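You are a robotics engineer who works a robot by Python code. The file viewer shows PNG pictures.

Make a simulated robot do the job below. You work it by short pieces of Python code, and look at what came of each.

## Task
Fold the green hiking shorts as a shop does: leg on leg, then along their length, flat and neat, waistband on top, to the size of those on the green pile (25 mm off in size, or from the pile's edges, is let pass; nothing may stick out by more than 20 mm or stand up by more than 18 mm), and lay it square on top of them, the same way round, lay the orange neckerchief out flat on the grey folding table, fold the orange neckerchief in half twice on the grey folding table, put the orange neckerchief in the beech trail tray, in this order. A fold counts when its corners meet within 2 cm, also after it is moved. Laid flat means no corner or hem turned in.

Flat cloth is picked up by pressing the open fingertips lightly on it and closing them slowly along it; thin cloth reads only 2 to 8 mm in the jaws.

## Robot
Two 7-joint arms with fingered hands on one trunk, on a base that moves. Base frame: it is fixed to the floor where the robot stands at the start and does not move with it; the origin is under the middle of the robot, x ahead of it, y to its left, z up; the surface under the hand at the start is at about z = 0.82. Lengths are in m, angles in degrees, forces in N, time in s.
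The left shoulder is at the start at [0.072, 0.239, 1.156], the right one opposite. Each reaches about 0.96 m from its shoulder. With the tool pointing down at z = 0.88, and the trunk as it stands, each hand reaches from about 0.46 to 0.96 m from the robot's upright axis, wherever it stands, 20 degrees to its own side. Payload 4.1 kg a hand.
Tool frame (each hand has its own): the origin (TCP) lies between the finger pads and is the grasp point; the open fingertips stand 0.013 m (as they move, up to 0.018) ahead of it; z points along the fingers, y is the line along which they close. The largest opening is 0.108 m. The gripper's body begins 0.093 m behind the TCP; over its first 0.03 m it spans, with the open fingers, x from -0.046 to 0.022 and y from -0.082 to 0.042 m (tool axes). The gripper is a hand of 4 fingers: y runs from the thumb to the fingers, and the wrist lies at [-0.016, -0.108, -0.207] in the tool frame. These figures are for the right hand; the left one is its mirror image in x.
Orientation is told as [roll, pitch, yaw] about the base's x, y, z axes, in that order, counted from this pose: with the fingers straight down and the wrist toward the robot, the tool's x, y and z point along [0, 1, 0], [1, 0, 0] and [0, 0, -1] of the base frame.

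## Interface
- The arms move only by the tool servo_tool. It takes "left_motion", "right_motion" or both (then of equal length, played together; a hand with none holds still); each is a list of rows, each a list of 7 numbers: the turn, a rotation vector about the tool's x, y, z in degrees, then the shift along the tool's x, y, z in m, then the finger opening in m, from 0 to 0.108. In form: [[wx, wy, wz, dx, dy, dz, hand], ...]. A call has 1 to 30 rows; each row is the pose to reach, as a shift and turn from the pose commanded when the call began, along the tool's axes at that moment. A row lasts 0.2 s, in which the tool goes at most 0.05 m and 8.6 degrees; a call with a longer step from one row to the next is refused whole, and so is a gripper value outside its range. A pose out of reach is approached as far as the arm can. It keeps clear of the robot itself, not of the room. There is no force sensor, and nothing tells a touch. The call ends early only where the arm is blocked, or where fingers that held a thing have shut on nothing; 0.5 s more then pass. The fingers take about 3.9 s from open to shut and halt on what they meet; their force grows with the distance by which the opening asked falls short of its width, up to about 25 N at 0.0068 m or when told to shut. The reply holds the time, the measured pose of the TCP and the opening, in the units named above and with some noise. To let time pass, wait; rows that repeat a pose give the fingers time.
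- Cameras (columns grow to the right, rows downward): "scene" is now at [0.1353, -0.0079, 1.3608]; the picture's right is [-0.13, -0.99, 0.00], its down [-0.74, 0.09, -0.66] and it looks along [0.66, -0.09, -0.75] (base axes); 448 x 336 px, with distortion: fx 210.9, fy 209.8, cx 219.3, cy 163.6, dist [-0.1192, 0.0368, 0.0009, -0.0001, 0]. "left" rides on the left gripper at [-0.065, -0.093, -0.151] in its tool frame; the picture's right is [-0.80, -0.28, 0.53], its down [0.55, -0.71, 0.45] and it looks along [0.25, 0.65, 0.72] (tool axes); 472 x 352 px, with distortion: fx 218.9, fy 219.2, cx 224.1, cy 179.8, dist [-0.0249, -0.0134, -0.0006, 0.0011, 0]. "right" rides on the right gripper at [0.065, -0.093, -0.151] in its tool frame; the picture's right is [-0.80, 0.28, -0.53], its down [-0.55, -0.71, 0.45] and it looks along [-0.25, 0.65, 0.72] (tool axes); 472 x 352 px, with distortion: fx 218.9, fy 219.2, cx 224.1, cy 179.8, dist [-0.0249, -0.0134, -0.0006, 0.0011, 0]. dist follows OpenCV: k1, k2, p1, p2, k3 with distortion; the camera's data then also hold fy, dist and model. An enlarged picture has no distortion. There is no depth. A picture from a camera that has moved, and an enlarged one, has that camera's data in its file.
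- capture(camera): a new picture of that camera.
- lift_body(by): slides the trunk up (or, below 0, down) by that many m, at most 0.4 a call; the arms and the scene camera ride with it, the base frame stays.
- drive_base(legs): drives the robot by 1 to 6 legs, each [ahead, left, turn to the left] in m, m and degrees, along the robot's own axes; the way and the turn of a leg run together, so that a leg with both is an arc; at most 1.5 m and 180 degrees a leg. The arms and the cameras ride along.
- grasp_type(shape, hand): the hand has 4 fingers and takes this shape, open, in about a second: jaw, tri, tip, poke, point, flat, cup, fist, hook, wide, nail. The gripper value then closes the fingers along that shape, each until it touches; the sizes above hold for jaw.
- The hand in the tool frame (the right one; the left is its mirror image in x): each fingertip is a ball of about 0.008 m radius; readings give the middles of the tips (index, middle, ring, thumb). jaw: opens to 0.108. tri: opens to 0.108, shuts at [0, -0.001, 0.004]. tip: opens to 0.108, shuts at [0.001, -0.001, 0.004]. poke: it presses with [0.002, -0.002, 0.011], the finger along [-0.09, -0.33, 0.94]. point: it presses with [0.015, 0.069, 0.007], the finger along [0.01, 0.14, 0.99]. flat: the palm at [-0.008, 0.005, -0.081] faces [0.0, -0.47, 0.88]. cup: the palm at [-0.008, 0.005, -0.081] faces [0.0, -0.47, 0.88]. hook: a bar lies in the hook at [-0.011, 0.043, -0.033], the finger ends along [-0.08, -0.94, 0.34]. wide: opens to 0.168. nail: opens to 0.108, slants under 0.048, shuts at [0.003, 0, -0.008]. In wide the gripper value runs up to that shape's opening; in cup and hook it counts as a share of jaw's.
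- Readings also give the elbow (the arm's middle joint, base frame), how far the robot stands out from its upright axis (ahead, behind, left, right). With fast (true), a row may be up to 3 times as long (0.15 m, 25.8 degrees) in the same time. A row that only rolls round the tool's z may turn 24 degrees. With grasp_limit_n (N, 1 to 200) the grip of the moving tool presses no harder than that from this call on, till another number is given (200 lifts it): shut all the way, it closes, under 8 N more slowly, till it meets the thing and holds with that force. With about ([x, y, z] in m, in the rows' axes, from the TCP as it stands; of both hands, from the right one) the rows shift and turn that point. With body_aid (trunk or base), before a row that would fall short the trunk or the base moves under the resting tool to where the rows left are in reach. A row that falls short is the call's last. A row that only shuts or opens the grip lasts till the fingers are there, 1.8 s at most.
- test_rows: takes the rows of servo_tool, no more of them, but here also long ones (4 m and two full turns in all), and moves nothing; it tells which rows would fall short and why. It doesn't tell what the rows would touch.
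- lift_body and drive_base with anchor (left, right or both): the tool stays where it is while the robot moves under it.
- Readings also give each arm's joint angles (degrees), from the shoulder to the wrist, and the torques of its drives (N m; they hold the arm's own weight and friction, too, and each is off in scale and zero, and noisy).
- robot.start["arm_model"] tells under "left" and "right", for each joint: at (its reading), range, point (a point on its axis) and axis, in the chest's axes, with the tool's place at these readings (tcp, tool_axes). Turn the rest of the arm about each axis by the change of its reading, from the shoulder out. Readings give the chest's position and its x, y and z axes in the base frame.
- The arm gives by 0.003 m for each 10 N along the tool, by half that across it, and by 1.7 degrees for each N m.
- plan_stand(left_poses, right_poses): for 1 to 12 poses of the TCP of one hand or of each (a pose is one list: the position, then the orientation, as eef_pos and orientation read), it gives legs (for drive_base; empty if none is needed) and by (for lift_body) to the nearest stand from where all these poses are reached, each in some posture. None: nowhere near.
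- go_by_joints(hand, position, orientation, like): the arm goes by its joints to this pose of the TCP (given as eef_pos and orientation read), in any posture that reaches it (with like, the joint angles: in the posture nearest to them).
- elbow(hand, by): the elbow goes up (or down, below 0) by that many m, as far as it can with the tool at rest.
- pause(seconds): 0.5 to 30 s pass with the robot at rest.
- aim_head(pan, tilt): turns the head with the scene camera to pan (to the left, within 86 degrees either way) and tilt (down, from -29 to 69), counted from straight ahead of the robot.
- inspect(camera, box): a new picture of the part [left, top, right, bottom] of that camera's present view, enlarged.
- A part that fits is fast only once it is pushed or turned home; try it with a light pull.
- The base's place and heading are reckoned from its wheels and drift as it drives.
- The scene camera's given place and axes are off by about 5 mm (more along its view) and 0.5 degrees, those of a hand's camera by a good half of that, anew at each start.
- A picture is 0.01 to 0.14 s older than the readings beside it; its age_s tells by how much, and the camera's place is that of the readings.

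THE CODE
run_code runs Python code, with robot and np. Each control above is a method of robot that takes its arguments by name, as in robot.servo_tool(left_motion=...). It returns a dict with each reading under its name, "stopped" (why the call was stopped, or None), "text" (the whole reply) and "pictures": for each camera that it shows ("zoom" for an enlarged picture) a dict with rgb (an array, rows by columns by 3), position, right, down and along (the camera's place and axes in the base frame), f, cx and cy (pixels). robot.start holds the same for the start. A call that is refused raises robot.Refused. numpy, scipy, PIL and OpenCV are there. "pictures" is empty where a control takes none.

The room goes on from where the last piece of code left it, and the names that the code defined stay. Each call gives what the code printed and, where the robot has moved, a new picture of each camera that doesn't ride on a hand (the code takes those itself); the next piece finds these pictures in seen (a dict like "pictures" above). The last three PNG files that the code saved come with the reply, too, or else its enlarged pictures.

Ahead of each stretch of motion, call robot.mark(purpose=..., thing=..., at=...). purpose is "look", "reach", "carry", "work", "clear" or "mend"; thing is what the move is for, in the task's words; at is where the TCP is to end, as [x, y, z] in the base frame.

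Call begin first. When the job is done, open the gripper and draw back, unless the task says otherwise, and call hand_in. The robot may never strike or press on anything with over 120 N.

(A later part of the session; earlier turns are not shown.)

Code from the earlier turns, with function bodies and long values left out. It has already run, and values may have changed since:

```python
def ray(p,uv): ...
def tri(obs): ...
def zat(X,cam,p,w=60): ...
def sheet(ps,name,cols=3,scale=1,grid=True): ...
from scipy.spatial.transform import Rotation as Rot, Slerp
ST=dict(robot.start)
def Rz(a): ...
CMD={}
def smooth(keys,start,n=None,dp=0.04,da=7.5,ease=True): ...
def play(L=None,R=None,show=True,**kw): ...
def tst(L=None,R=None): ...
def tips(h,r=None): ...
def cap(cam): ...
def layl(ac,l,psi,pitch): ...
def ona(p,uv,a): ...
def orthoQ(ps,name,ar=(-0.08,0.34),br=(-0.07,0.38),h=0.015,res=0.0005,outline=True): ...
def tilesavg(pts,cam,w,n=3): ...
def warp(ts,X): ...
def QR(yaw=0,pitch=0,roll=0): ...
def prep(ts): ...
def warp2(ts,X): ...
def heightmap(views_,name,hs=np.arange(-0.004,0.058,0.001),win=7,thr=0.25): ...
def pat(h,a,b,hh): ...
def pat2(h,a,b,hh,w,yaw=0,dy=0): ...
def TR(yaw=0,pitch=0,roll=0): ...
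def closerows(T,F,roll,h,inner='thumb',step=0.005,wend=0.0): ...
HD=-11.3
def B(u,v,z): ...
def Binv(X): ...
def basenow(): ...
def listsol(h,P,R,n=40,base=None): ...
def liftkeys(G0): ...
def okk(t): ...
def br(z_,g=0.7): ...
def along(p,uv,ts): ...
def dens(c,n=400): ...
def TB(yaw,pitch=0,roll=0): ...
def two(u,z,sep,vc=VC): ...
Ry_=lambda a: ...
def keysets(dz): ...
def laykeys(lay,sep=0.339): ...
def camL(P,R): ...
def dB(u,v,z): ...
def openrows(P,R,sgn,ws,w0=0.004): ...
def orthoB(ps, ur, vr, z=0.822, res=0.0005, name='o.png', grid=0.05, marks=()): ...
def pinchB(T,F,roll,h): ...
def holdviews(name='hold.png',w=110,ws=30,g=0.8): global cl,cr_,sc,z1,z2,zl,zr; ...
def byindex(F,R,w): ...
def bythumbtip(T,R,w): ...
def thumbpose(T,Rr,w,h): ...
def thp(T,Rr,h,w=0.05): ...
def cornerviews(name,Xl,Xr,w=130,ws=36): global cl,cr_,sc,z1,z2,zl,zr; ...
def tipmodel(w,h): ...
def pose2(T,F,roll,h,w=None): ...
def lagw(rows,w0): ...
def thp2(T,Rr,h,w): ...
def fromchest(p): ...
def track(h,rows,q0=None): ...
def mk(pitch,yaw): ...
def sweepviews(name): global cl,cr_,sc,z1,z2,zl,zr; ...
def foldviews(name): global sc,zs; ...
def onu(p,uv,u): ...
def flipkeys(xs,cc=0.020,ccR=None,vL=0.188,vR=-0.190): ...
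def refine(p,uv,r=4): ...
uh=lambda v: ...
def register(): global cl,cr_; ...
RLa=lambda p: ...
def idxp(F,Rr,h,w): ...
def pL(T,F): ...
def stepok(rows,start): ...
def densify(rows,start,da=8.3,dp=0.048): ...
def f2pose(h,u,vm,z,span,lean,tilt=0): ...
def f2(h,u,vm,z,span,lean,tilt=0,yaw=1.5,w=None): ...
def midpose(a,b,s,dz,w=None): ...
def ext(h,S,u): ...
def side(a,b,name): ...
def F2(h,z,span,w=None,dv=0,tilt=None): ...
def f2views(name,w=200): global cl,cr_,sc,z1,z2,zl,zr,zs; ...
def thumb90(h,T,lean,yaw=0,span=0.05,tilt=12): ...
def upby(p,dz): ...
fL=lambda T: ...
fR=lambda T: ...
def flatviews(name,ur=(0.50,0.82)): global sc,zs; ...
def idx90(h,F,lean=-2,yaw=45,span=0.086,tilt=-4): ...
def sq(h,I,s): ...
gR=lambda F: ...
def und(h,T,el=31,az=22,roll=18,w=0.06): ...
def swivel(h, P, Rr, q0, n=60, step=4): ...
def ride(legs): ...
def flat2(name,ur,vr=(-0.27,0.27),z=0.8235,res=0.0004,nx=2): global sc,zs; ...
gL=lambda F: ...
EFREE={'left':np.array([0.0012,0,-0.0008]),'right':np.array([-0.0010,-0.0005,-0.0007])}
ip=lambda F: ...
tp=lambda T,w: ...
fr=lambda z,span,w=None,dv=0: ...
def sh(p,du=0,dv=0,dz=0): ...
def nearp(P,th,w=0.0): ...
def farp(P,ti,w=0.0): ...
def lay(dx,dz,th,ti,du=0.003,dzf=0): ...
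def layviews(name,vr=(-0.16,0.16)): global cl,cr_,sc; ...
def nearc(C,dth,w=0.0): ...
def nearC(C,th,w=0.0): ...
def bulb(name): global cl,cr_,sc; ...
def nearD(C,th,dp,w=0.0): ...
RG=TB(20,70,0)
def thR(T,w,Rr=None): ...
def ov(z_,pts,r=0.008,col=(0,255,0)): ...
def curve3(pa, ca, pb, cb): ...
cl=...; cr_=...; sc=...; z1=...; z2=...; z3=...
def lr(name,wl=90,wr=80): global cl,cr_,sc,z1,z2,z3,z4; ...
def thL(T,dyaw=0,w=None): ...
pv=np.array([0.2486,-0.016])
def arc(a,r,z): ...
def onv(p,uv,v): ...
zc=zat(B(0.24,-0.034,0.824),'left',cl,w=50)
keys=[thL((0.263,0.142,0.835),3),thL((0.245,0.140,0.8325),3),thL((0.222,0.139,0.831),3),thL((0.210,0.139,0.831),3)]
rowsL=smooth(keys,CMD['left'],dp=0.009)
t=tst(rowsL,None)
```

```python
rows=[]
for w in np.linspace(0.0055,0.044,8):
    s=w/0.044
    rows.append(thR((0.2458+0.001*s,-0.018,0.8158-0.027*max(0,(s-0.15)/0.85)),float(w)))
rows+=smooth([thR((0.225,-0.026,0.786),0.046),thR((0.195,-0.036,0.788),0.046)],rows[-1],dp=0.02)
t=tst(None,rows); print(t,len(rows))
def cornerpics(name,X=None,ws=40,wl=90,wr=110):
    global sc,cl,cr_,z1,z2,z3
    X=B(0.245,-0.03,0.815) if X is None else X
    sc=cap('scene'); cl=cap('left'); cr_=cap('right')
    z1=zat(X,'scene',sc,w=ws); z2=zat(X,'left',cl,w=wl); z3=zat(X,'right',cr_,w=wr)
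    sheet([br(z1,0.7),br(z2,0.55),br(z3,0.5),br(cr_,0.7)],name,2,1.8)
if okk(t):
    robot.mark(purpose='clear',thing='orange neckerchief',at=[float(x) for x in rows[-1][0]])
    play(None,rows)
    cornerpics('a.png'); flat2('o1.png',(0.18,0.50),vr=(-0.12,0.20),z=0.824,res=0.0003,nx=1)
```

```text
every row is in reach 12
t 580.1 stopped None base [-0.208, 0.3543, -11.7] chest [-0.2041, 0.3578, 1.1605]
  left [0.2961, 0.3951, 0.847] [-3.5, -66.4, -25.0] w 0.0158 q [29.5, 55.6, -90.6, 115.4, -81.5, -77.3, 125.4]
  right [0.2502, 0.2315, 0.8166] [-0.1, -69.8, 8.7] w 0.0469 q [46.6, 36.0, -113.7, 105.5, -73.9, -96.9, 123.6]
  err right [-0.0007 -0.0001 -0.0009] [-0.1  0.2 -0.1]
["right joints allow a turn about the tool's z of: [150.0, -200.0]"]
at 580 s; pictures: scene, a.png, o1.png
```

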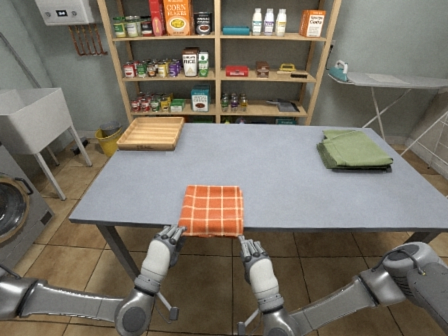

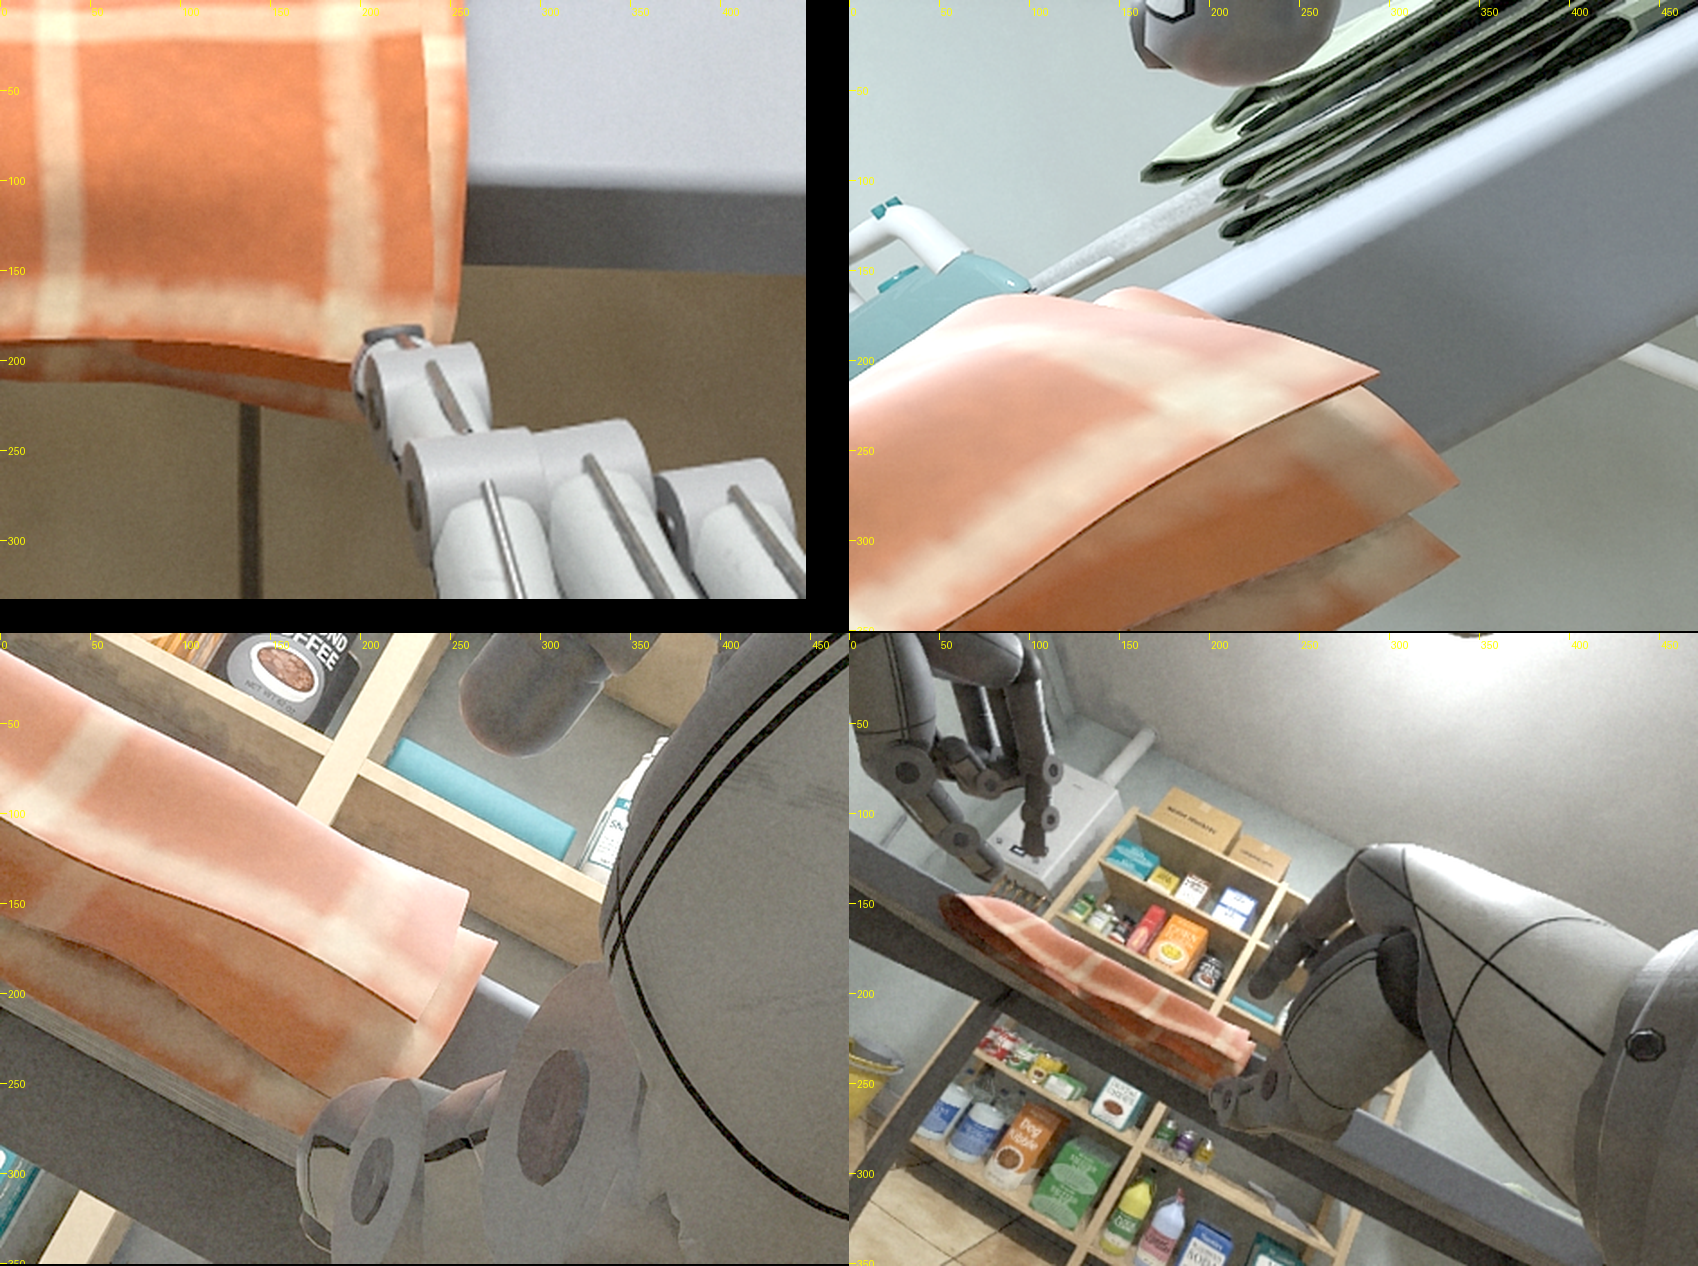

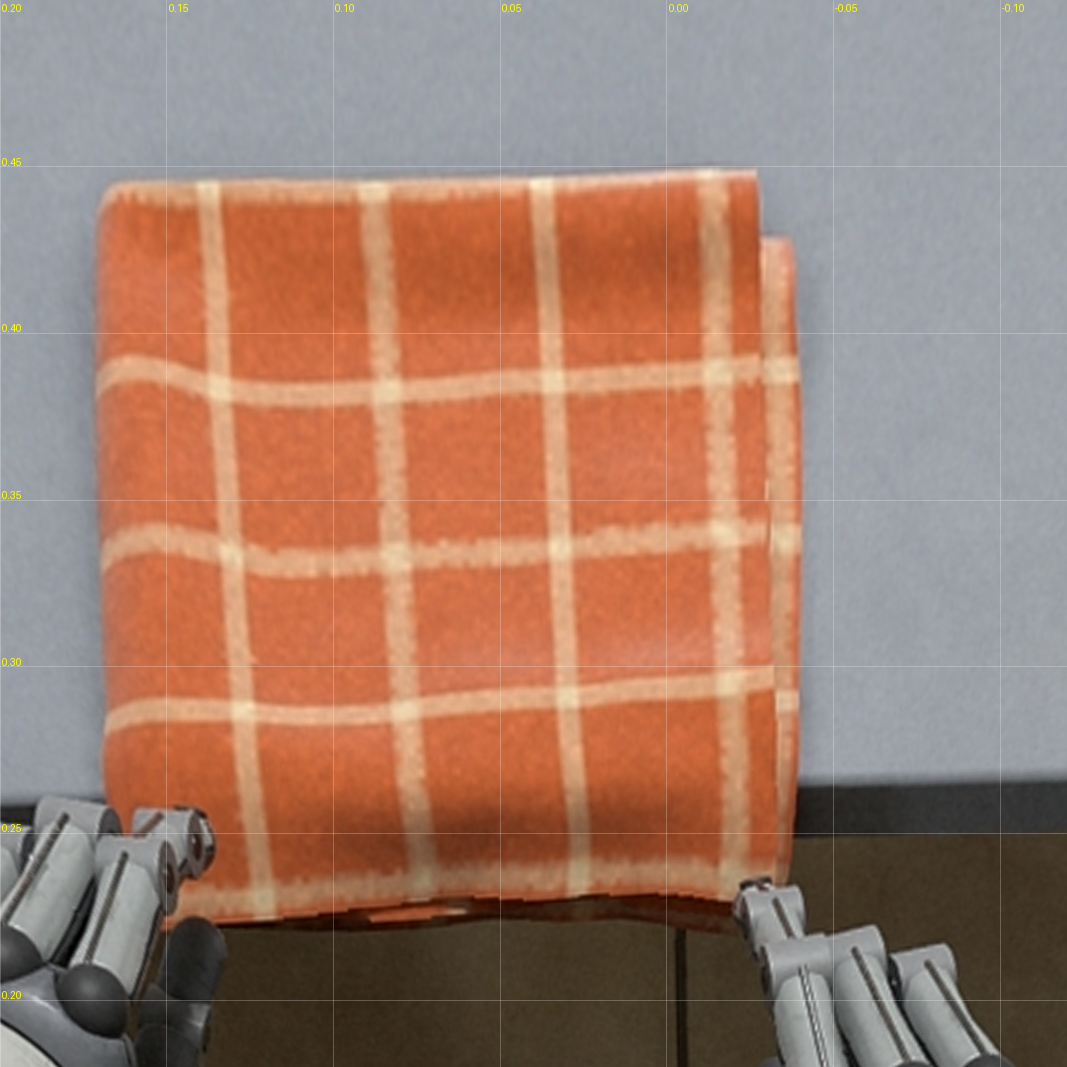

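```python
X,res=tri([(z3,np.array((231,216.))),(z2,np.array((294,207.)))]); print('TR',Binv(X).round(4),res)
print(Binv(cr_['position']),Binv(CMD['right'][0]))
tg=sh(CMD['right'],du=0.0,dv=-0.07,dz=-0.115)
rows=smooth([tg],CMD['right'])
for r_,(q,lo,el) in zip(rows,track('right',rows)): print(Binv(r_[0]).round(3),q.round(0),round(lo,3),Binv(el).round(3))
t=tst(None,rows); print(t,len(rows))
if okk(t):
    robot.mark(purpose='look',thing='orange neckerchief',at=[float(x) for x in rows[-1][0]])
    play(None,rows)
    cornerpics('a.png',X=B(0.243,-0.025,0.81),wr=70)
```

```text
TR [ 0.24   -0.033   0.8052] [array([ 0.8, -0.9]), array([0.5, 1.4])]
[ 0.0133 -0.0298  0.7789] [ 0.2011 -0.0308  0.8175]
[ 0.201 -0.044  0.795] [  46.   36. -114.  102.  -75.  -97.  127.] 0.661 [ 0.067 -0.413  0.934]
[ 0.201 -0.066  0.76 ] [  43.   37. -116.   97.  -76.  -97.  132.] 0.63 [ 0.055 -0.419  0.926]
[ 0.201 -0.087  0.725] [  41.   37. -117.   90.  -78.  -97.  138.] 0.6 [ 0.043 -0.422  0.916]
[ 0.201 -0.101  0.702] [  40.   36. -117.   86.  -78.  -97.  142.] 0.581 [ 0.035 -0.422  0.909]
every row is in reach 4
t 581.7 stopped None base [-0.208, 0.3543, -11.7] chest [-0.2043, 0.3575, 1.1612]
  left [0.296, 0.3948, 0.847] [-3.5, -66.3, -25.0] w 0.0158 q [29.5, 55.5, -90.6, 115.3, -81.6, -77.3, 125.4]
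  right [0.2361, 0.1629, 0.7013] [0.2, -70.0, 8.5] w 0.0469 q [37.3, 37.3, -113.9, 84.6, -81.0, -95.3, 142.4]
  err right [-0.0011 -0.0001 -0.0012] [ 0.1  0.  -0. ]
["right joints allow a turn about the tool's z of: [170.0, -250.0]"]
at 582 s; pictures: scene, a.png
```

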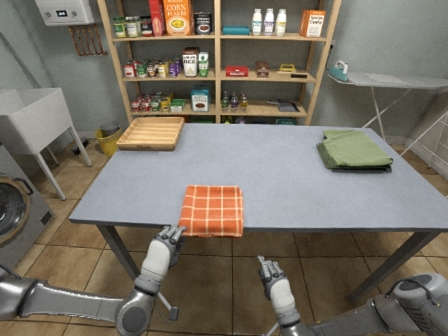

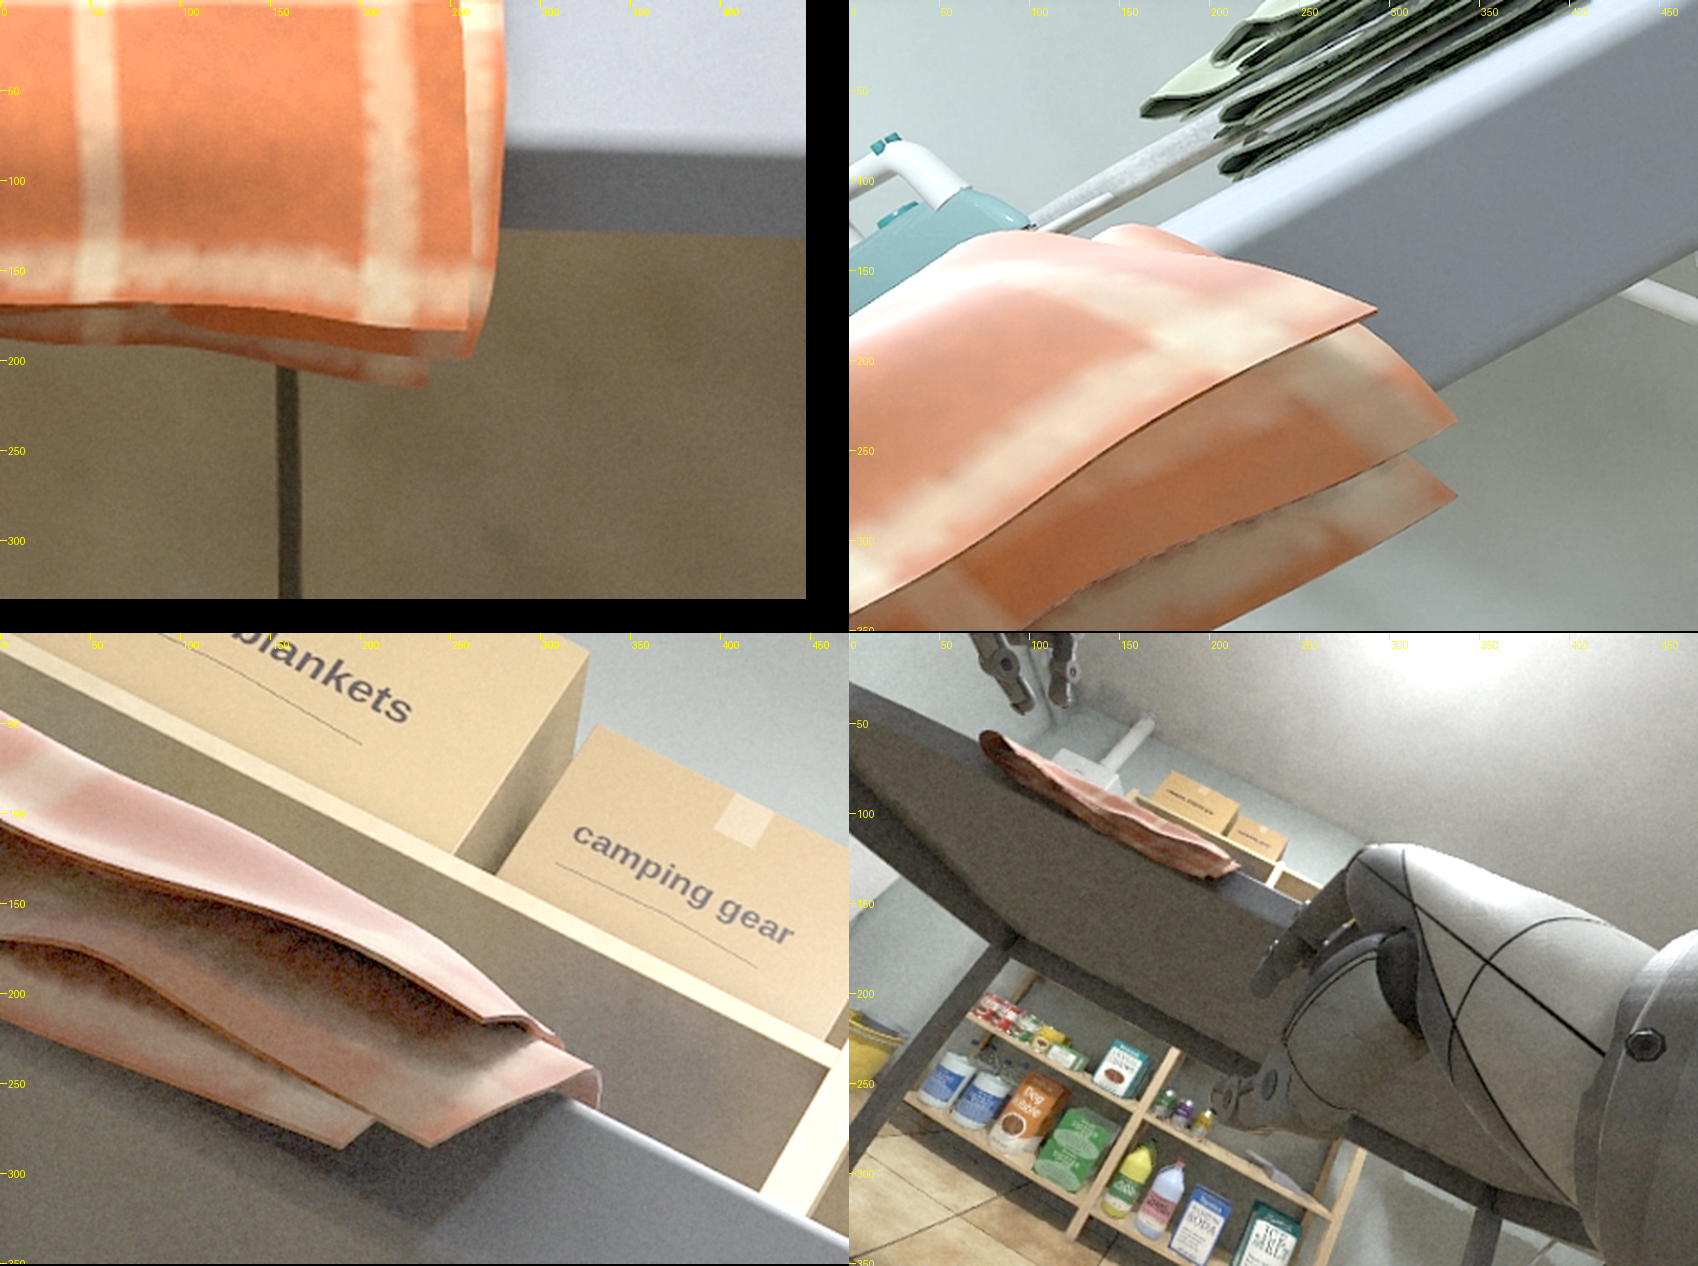

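```python
zc=zat(B(0.243,-0.028,0.806),'right',cr_,w=32)
zd=zat(B(0.243,0.0,0.806),'right',cr_,w=60)
sheet([br(zc,0.4),br(zd,0.4)],'a.png',2,2.0)
for k,(a,b,c) in {'TR':((259,183),(293,173),(269,217)),'LL':((262,198),(337,234),(238,284)),'TL':((237,215),(337,275),(190,285))}.items():
    X,res=tri([(z1,np.array(a,float)),(z2,np.array(b,float)),(z3,np.array(c,float))]); print(k,Binv(X).round(4),res)
```

```text
TR [ 0.2415 -0.0336  0.8053] [array([-1.1,  1.1]), array([-1.9,  1. ]), array([3.3, 0.8])]
LL [ 0.2449 -0.035   0.7919] [array([-2.6,  1.5]), array([-2.2,  0.9]), array([5.7, 1.8])]
TL [ 0.2426 -0.0281  0.7861] [array([-1.7,  1.3]), array([-2. ,  1.1]), array([4.6, 1.1])]
at 582 s; pictures: a.png
```

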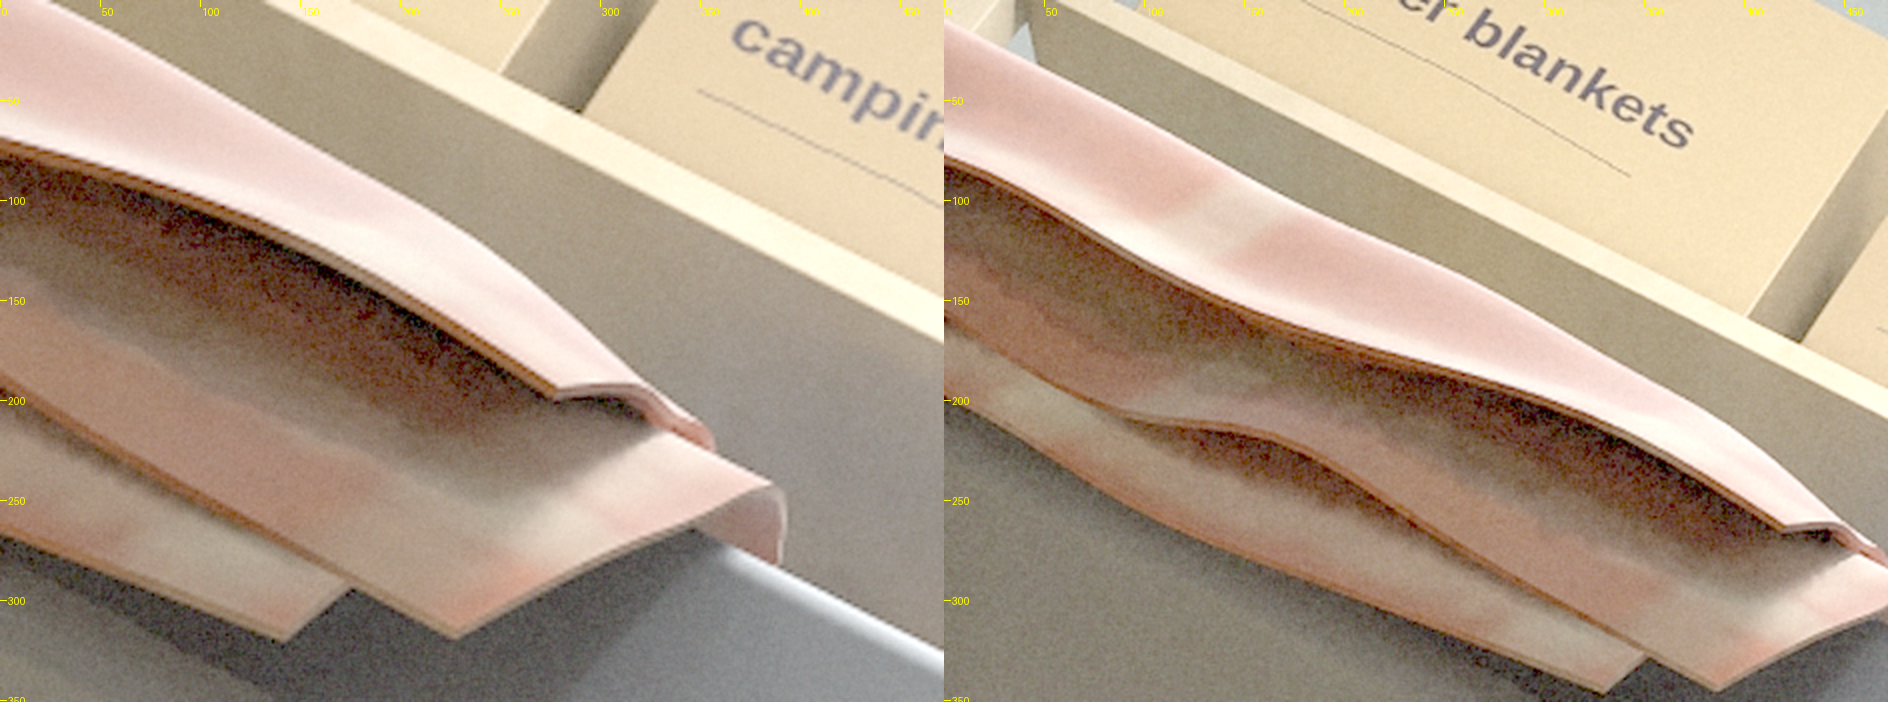

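```python
FP=np.array([0.405,0.143,0.8305])
pp=idx90('left',FP)
print(Binv(pp[0]),pp[2],Rot.from_matrix(CMD['left'][1].T@pp[1]).magnitude()*57.3)
k1=midpose(CMD['left'],upby(pp,0.04),0.3,0.04); k1=sh(k1,du=-0.03)
rowsL=smooth([k1,upby(pp,0.045),upby(pp,0.012)],CMD['left'])
for r_,(q,lo,el) in zip(rowsL,track('left',rowsL)):
    t_,f_=tipmodel(r_[2],'left')
    print(Binv(r_[0]+r_[1]@t_).round(3),Binv(r_[0]+r_[1]@f_).round(3),round(r_[2],3),q.round(0),round(lo,3),Binv(el).round(3))
tgR=(B(0.185,0.02,0.85),RG,0.047)
rowsR=smooth([tgR],CMD['right'],n=10)
print(tst(rowsL,rowsR))
dr=[sh(pp,du=0.055*s,dv=0.065*s) for s in(0.5,1)]
print([x[0].round(0) for x in track('left',rowsL+dr)[-2:]])
```

```text
[0.3733 0.1714 0.8371] 0.07150000000000002 74.03754843038243
[0.209 0.142 0.845] [0.224 0.136 0.873] 0.018 [ 31.  59. -91. 121. -77. -74. 123.] 0.791 [-0.029  0.537  0.98 ]
[0.21  0.145 0.857] [0.228 0.138 0.887] 0.022 [ 33.  63. -91. 125. -71. -70. 120.] 0.823 [-0.026  0.547  1.002]
[0.212 0.15  0.87 ] [0.235 0.139 0.901] 0.026 [ 36.  66. -91. 130. -64. -66. 116.] 0.858 [-0.022  0.557  1.029]
[0.217 0.155 0.878] [0.245 0.14  0.91 ] 0.031 [ 40.  70. -91. 133. -55. -61. 113.] 0.892 [-0.017  0.565  1.058]
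[0.226 0.16  0.878] [0.26 0.14 0.91] 0.036 [ 45.  72. -91. 135. -44. -55. 110.] 0.92 [-0.008  0.569  1.087]
[0.246 0.168 0.878] [0.287 0.141 0.908] 0.042 [ 53.  74. -93. 133. -31. -47. 105.] 0.946 [0.006 0.567 1.12 ]
[0.274 0.177 0.879] [0.321 0.143 0.904] 0.049 [ 62.  75. -96. 130. -15. -39.  99.] 0.97 [0.025 0.558 1.154]
[0.301 0.185 0.88 ] [0.354 0.144 0.899] 0.055 [  73.   73. -102.  125.    1.  -31.   91.] 0.99 [0.049 0.541 1.19 ]
[0.324 0.193 0.881] [0.38  0.145 0.893] 0.061 [  84.   70. -111.  120.   17.  -24.   83.] 1.005 [0.075 0.516 1.228]
[0.338 0.199 0.881] [0.397 0.145 0.886] 0.065 [  95.   66. -121.  115.   31.  -18.   76.] 1.016 [0.097 0.484 1.266]
[0.344 0.202 0.881] [0.404 0.144 0.879] 0.07 [ 103.   60. -131.  112.   42.  -12.   71.] 1.023 [0.115 0.446 1.302]
[0.344 0.204 0.875] [0.405 0.143 0.869] 0.072 [ 106.   57. -136.  110.   46.   -9.   70.] 1.019 [0.125 0.426 1.312]
[0.344 0.204 0.849] [0.405 0.143 0.842] 0.072 [ 100.   57. -132.  108.   43.  -10.   70.] 0.993 [0.13  0.434 1.283]
every row is in reach
[array([ 101.,   55., -137.,  102.,   47.,   -3.,   67.]), array([ 103.,   51., -146.,   94.,   51.,    7.,   66.])]
at 582 s; pictures: scene
```

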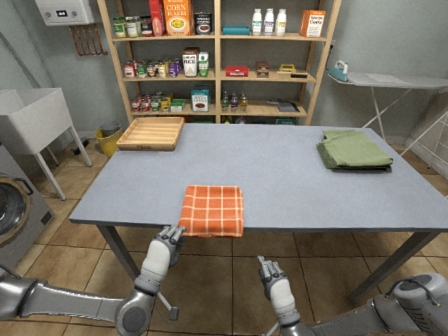

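```python
tL=np.array(ST['left_fingertips'][3]); print(tL)
RP=TB(-15,32,0)
def thP(T,Rr=None): 
    Rr=RP if Rr is None else Rr
    return (B(*T)-Rr@tL-EFREE['left'],Rr,CMD['left'][2])
pp=thP((0.405,0.143,0.8315))
print(Binv(pp[0]),pp[2],Rot.from_matrix(CMD['left'][1].T@pp[1]).magnitude()*57.3)
k1=midpose(CMD['left'],upby(pp,0.04),0.3,0.028); k1=sh(k1,du=-0.02)
rowsL=smooth([k1,upby(sh(pp,du=-0.012),0.042),upby(pp,0.014)],CMD['left'])
dr=[sh(pp,du=0.055*s,dv=0.065*s) for s in(0,0.5,1)]
for r_,(q,lo,el) in zip(rowsL+dr,track('left',rowsL+dr)):
    print(Binv(r_[0]+r_[1]@tL).round(3),round(r_[2],3),q.round(0),round(lo,3),Binv(el).round(3))
rowsR=smooth([tgR],CMD['right'],n=len(rowsL))
print(tst(rowsL+dr,rowsR))
```

```text
[ 0.0002 -0.0163  0.0036]
[0.4153 0.1395 0.844 ] 0.015 34.30028895450633
[0.221 0.139 0.851] 0.015 [ 32.  58. -89. 121. -74. -74. 122.] 0.797 [-0.024  0.532  0.977]
[0.239 0.14  0.869] 0.015 [ 35.  60. -88. 125. -65. -71. 117.] 0.836 [-0.013  0.537  0.996]
[0.268 0.14  0.872] 0.015 [ 39.  61. -87. 125. -55. -68. 115.] 0.862 [0.003 0.535 1.013]
[0.31  0.141 0.872] 0.015 [ 44.  61. -85. 123. -42. -63. 112.] 0.887 [0.027 0.529 1.034]
[0.353 0.142 0.873] 0.015 [ 50.  61. -85. 119. -30. -58. 109.] 0.911 [0.051 0.519 1.056]
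[0.382 0.143 0.874] 0.015 [ 56.  60. -86. 116. -19. -54. 105.] 0.93 [0.071 0.509 1.076]
[0.397 0.143 0.869] 0.015 [ 58.  59. -86. 114. -14. -52. 104.] 0.933 [0.08  0.503 1.082]
[0.404 0.143 0.846] 0.015 [ 56.  57. -86. 110. -17. -51. 105.] 0.91 [0.08  0.497 1.066]
[0.404 0.143 0.832] 0.015 [ 54.  56. -86. 108. -19. -50. 106.] 0.895 [0.079 0.495 1.057]
[0.431 0.175 0.832] 0.015 [ 54.  58. -85. 103. -20. -43. 108.] 0.895 [0.072 0.504 1.065]
[0.459 0.208 0.832] 0.015 [ 54.  59. -83.  97. -21. -35. 109.] 0.895 [0.068 0.51  1.069]
every row is in reach
at 582 s; pictures: scene
```

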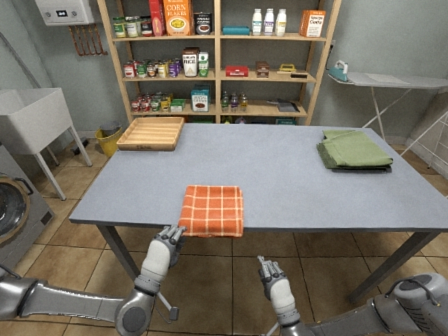

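```python
rowsL2=rowsL+[upby(pp,0.006),upby(pp,0.001),upby(pp,-0.0005)]
rowsR2=smooth([tgR],CMD['right'],n=9)
t=tst(rowsL2,rowsR2); print(t)
if okk(t):
    robot.mark(purpose='reach',thing='orange neckerchief',at=[float(x) for x in rowsL2[-1][0]])
    play(rowsL2,rowsR2)
    print([Binv(x).round(4) for x in tips('left')])
    sc=cap('scene'); cl=cap('left'); cr_=cap('right')
    X=tips('left')[3]
    sheet([br(zat(X,'scene',sc,w=50),0.7),br(zat(X,'left',cl,w=150),0.6),br(zat(X,'right',cr_,w=60),0.6),br(cr_,0.7)],'a.png',2,1.8)
    flat2('o1.png',(0.18,0.52),vr=(-0.08,0.26),z=0.824,res=0.00035,nx=1)
```

```text
every row is in reach
t 584.4 stopped None base [-0.208, 0.3543, -11.7] chest [-0.2033, 0.3577, 1.1612]
  left [0.4958, 0.3562, 0.8426] [-0.1, -32.0, -26.2] w 0.0158 q [54.7, 55.6, -86.8, 108.0, -19.4, -50.6, 106.2]
  right [0.2445, 0.2844, 0.8487] [0.0, -69.8, 8.6] w 0.0475 q [44.4, 30.6, -108.2, 109.1, -73.6, -95.0, 113.3]
  err left [ 0.0015 -0.0004 -0.0009] [-0.1  0.   0. ]
  err right [-0.0005 -0.0002 -0.0013] [-0.   0.2 -0.1]
["left joints allow a turn about the tool's z of: [330.0, -110.0]", "right joints allow a turn about the tool's z of: [130.0, -170.0]"]
[array([0.4317, 0.1343, 0.8468]), array([0.3895, 0.1567, 0.8836]), array([0.3879, 0.1755, 0.8902]), array([0.4054, 0.1426, 0.8309])]
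at 584 s; pictures: scene, a.png, o1.png
```

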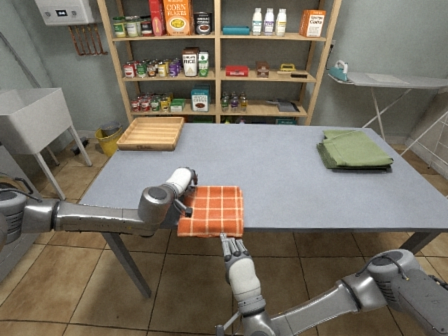

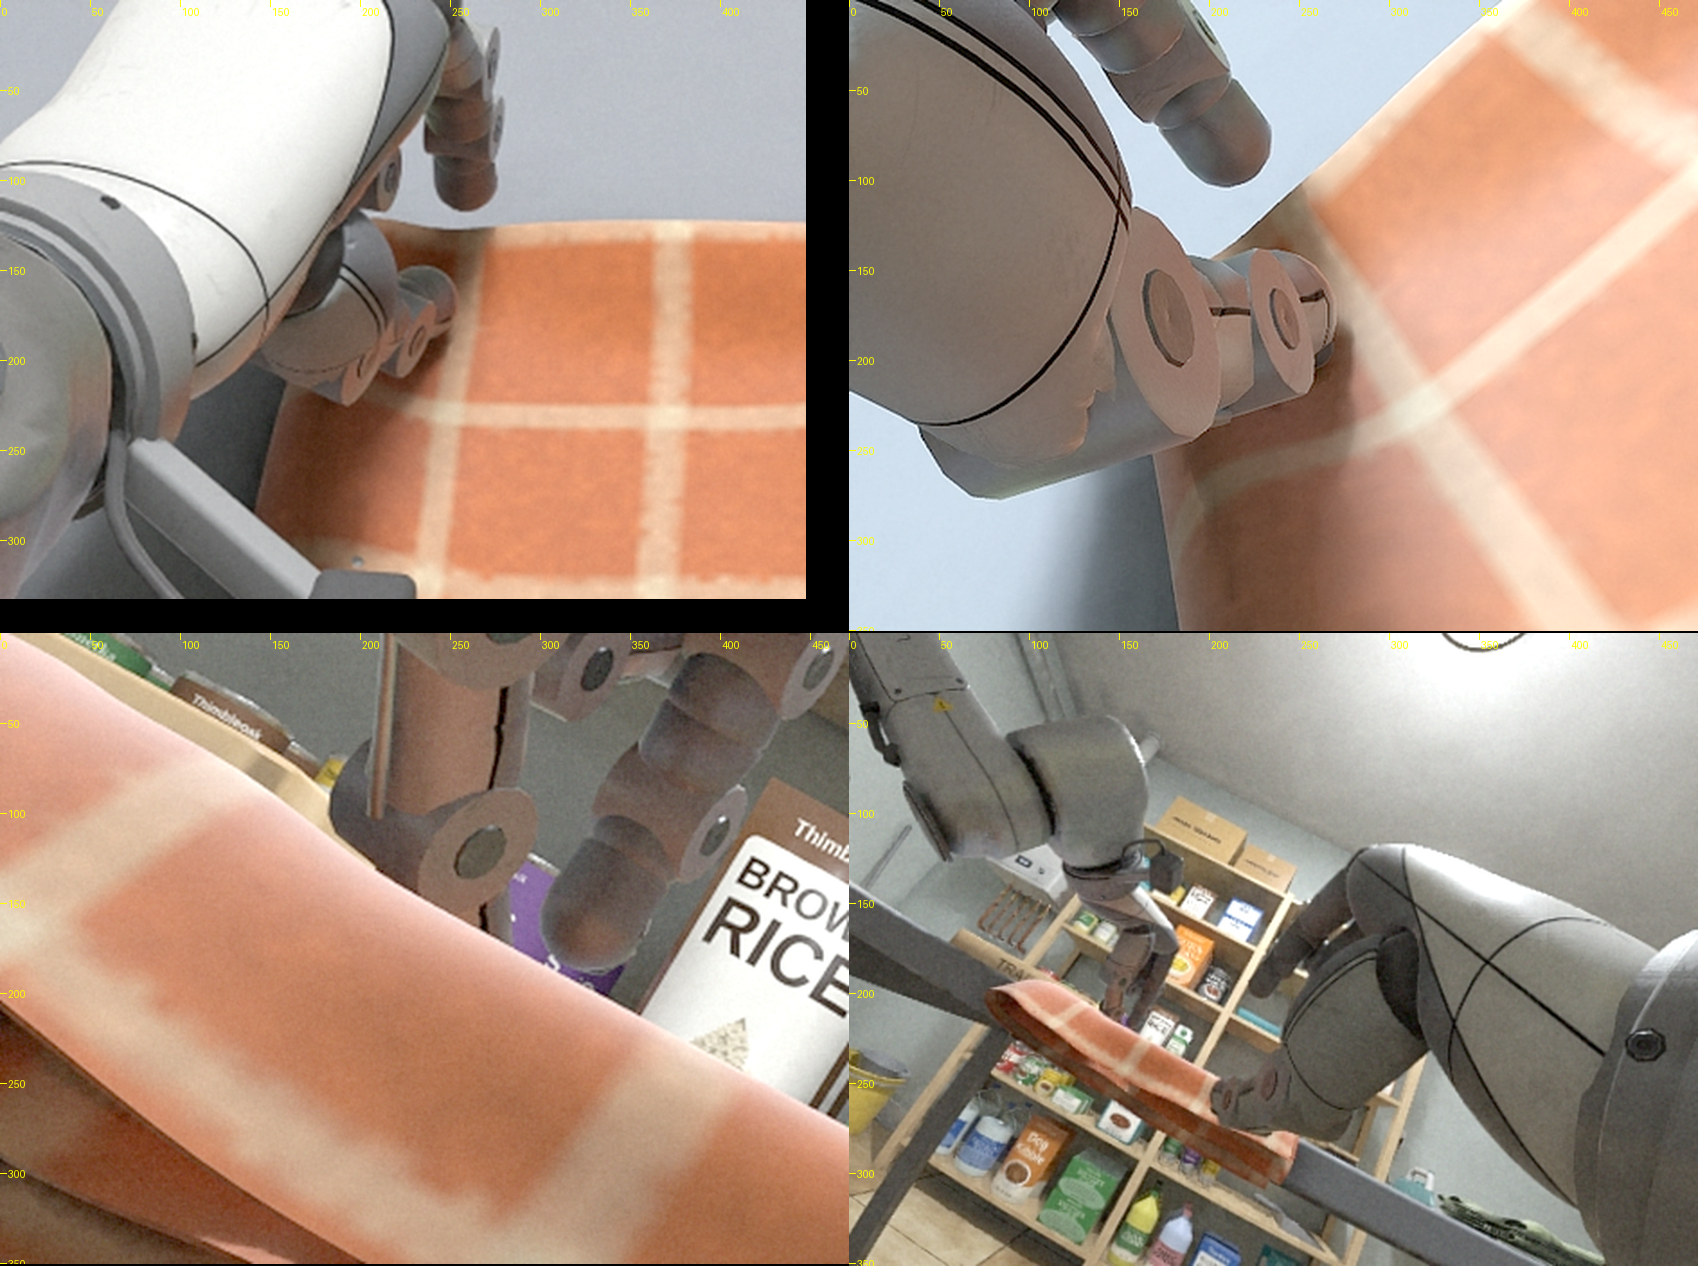

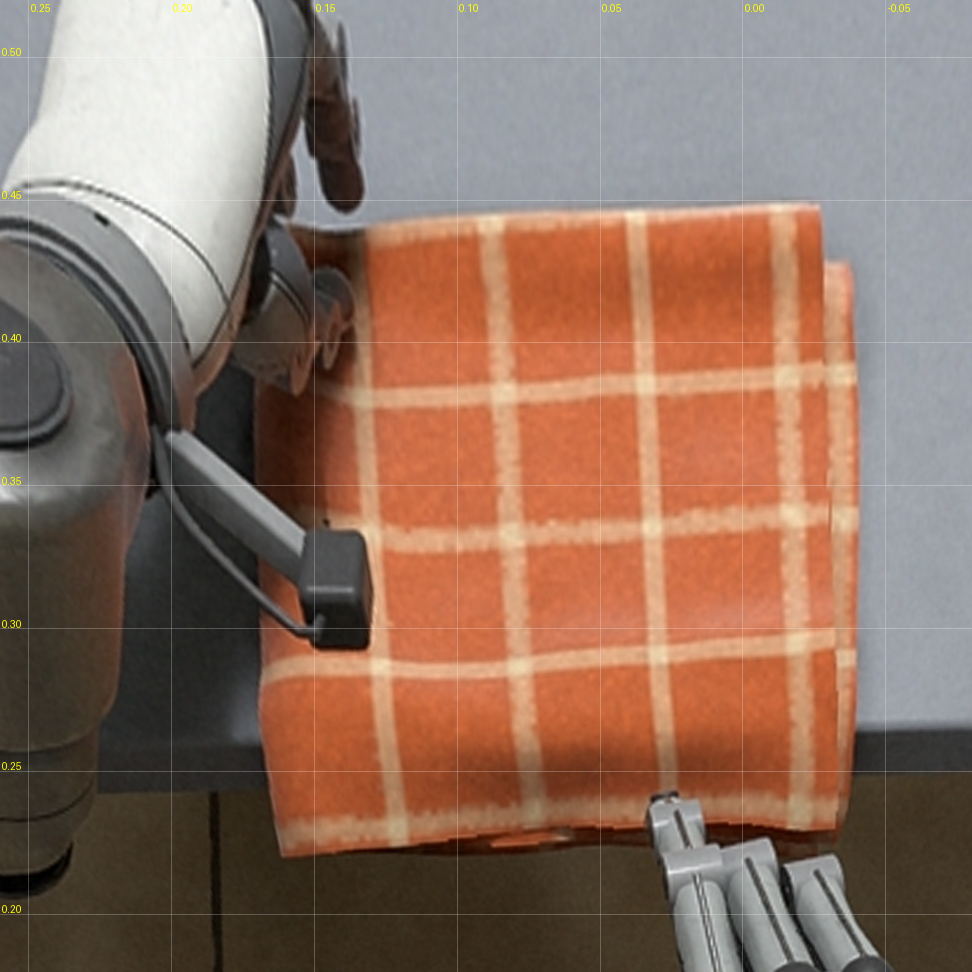

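```python
play([upby(pp,-0.002),upby(pp,-0.003)],None)
print([Binv(x).round(4) for x in tips('left')],ST['left_fingertips'][3],ST['left_joint torques'])
```

```text
t 585.3 stopped None base [-0.208, 0.3543, -11.7] chest [-0.2037, 0.3578, 1.1613]
  left [0.4953, 0.3563, 0.8411] [-0.1, -32.0, -26.2] w 0.0139 q [54.5, 55.5, -86.8, 107.8, -19.5, -50.5, 106.2]
  right [0.2443, 0.2844, 0.8486] [0.0, -69.8, 8.6] w 0.0475 q [44.4, 30.6, -108.2, 109.0, -73.6, -95.0, 113.3]
  err left [ 0.001  -0.0003  0.0001] [-0.1  0.   0. ]
["left joints allow a turn about the tool's z of: [330.0, -110.0]"]
[array([0.4312, 0.1343, 0.8453]), array([0.389 , 0.1567, 0.8821]), array([0.3874, 0.1755, 0.8887]), array([0.4057, 0.1417, 0.831 ])] [-0.0005, -0.0146, 0.0028] [20.27, 9.12, 8.28, 2.92, -0.49, -0.11, 0.01]
at 585 s; pictures: scene
```

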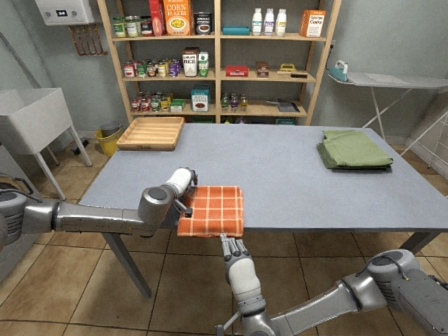

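```python
p0=CMD['left']
rows=smooth([sh(p0,du=0.032,dv=0.038)],p0,n=5)
robot.mark(purpose='work',thing='orange neckerchief',at=[float(x) for x in sh(p0,du=0.055,dv=0.065)[0]])
play(rows,None)
print([Binv(x).round(4) for x in tips('left')],ST['left_fingertips'][3])
flat2('o1.png',(0.18,0.52),vr=(-0.08,0.26),z=0.824,res=0.00035,nx=1)
cr_=cap('right'); sheet([br(zat(B(0.25,0.01,0.815),'right',cr_,w=120),0.55),br(zat(B(0.25,0.01,0.815),'scene',sc,w=40),0.65)],'a.png',2,1.8)
```

```text
t 586.7 stopped None base [-0.208, 0.3543, -11.7] chest [-0.2038, 0.3577, 1.1607]
  left [0.5341, 0.3878, 0.8416] [-0.3, -31.9, -26.1] w 0.0155 q [54.6, 58.1, -85.2, 101.8, -20.3, -41.8, 108.4]
  right [0.2443, 0.2843, 0.8487] [0.0, -69.8, 8.6] w 0.0475 q [44.4, 30.6, -108.2, 109.1, -73.6, -95.0, 113.3]
  err left [0.001  0.0002 0.0006] [-0.2  0.2  0. ]
["left joints allow a turn about the tool's z of: [330.0, -120.0]"]
[array([0.4631, 0.1728, 0.8458]), array([0.4209, 0.1953, 0.8826]), array([0.4194, 0.2141, 0.8892]), array([0.4367, 0.1806, 0.8308])] [-0.0003, -0.0157, 0.0029]
at 587 s; pictures: scene, o1.png, a.png
```

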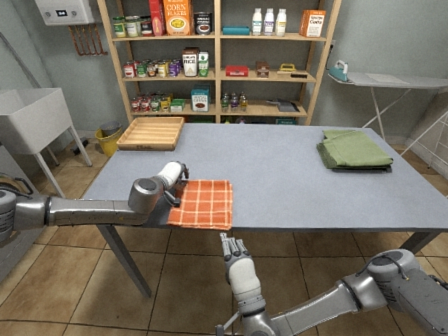

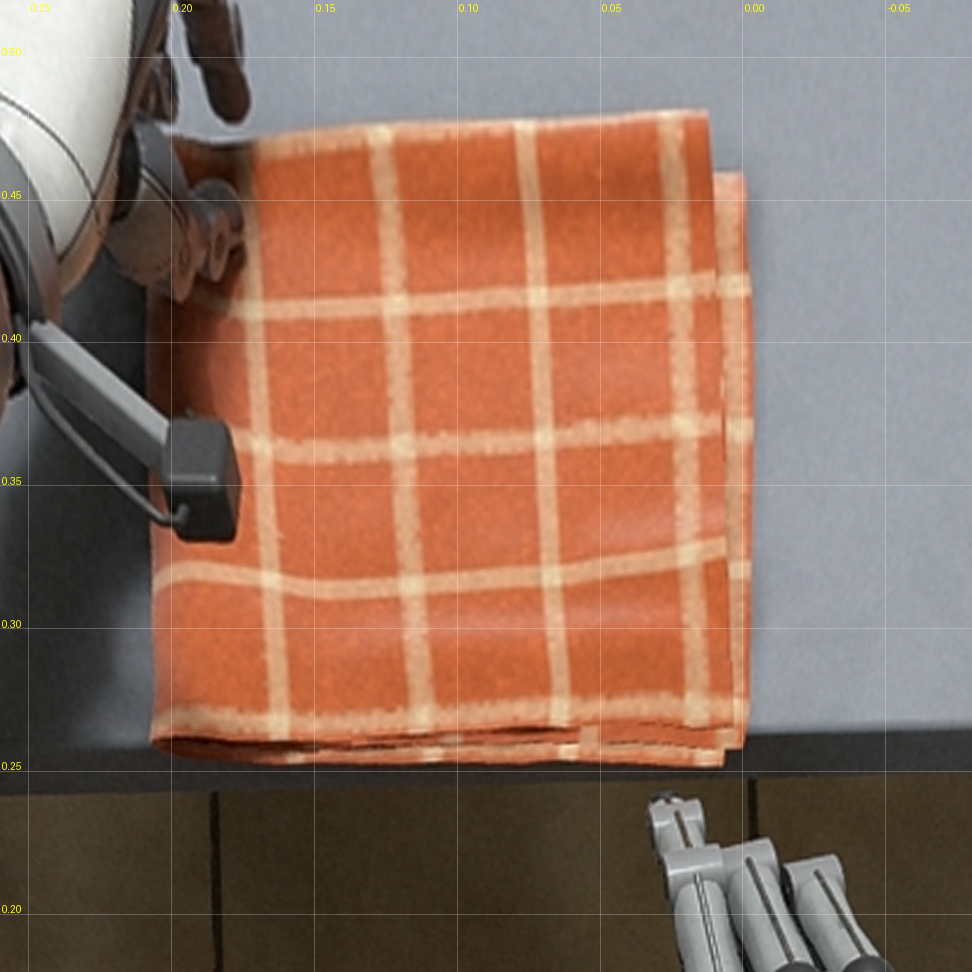

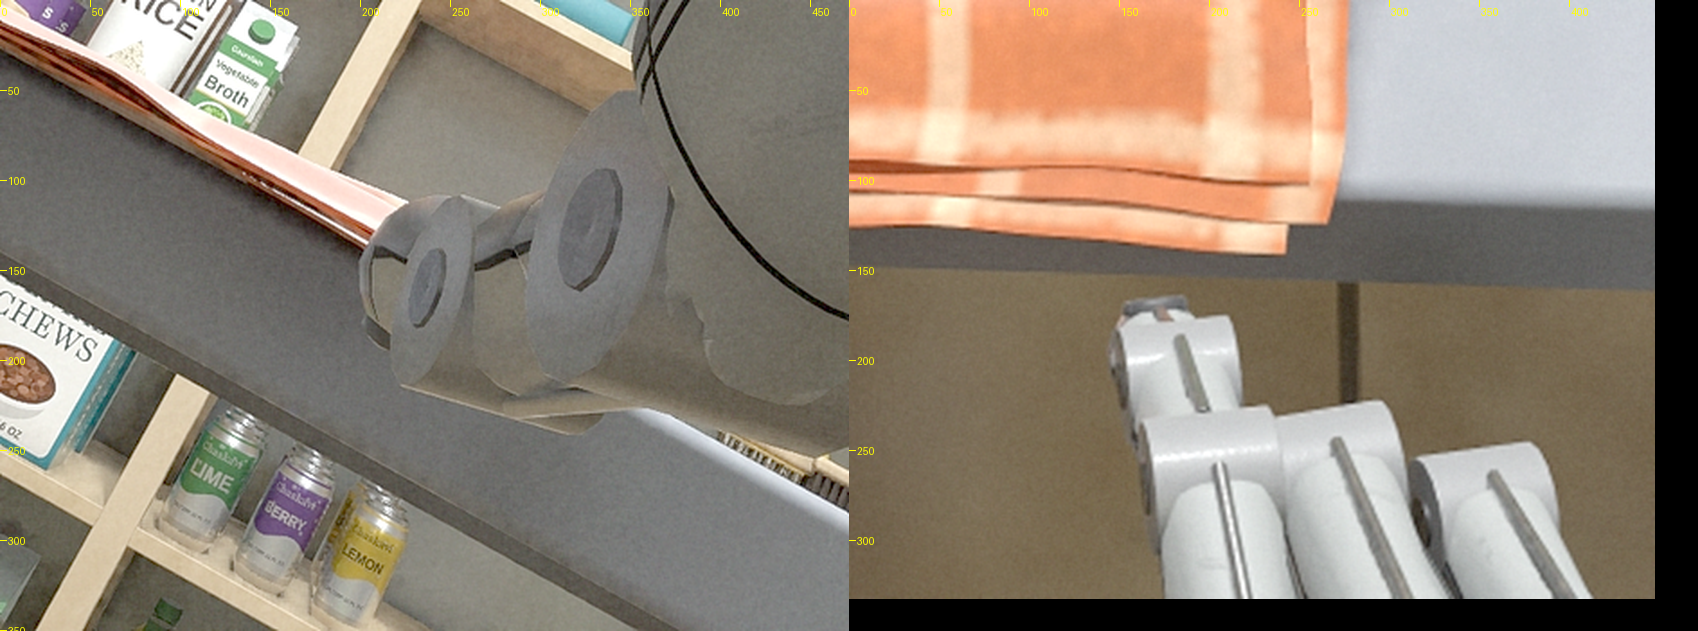

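```python
p1=sh(p0,du=0.050,dv=0.059)
rows=smooth([p1],CMD['left'],n=3)
play(rows,None,show=False)
up=[upby(p1,0.005),upby(p1,0.016)]+smooth([sh(p1,du=-0.03,dv=0.012,dz=0.07)],upby(p1,0.016),n=2)
robot.mark(purpose='clear',thing='orange neckerchief',at=[float(x) for x in up[-1][0]])
play(up,None)
flat2('o1.png',(0.18,0.52),vr=(-0.08,0.26),z=0.824,res=0.00035,nx=1)
cornerpics('a.png',X=B(0.275,0.028,0.824),ws=30,wl=80,wr=80)
```

```text
t 589.2 stopped None base [-0.208, 0.3543, -11.7] chest [-0.2029, 0.3579, 1.1604]
  left [0.5293, 0.4224, 0.9095] [-0.1, -31.9, -26.1] w 0.0152 q [59.6, 67.5, -85.9, 110.9, -13.7, -41.4, 106.0]
  right [0.2449, 0.2848, 0.8485] [0.0, -69.8, 8.6] w 0.0475 q [44.5, 30.6, -108.1, 109.2, -73.5, -95.0, 113.2]
  err left [ 0.0015  0.0001 -0.0015] [-0.   0.1  0.1]
["left joints allow a turn about the tool's z of: [330.0, -110.0]"]
at 589 s; pictures: scene, o1.png, a.png
```

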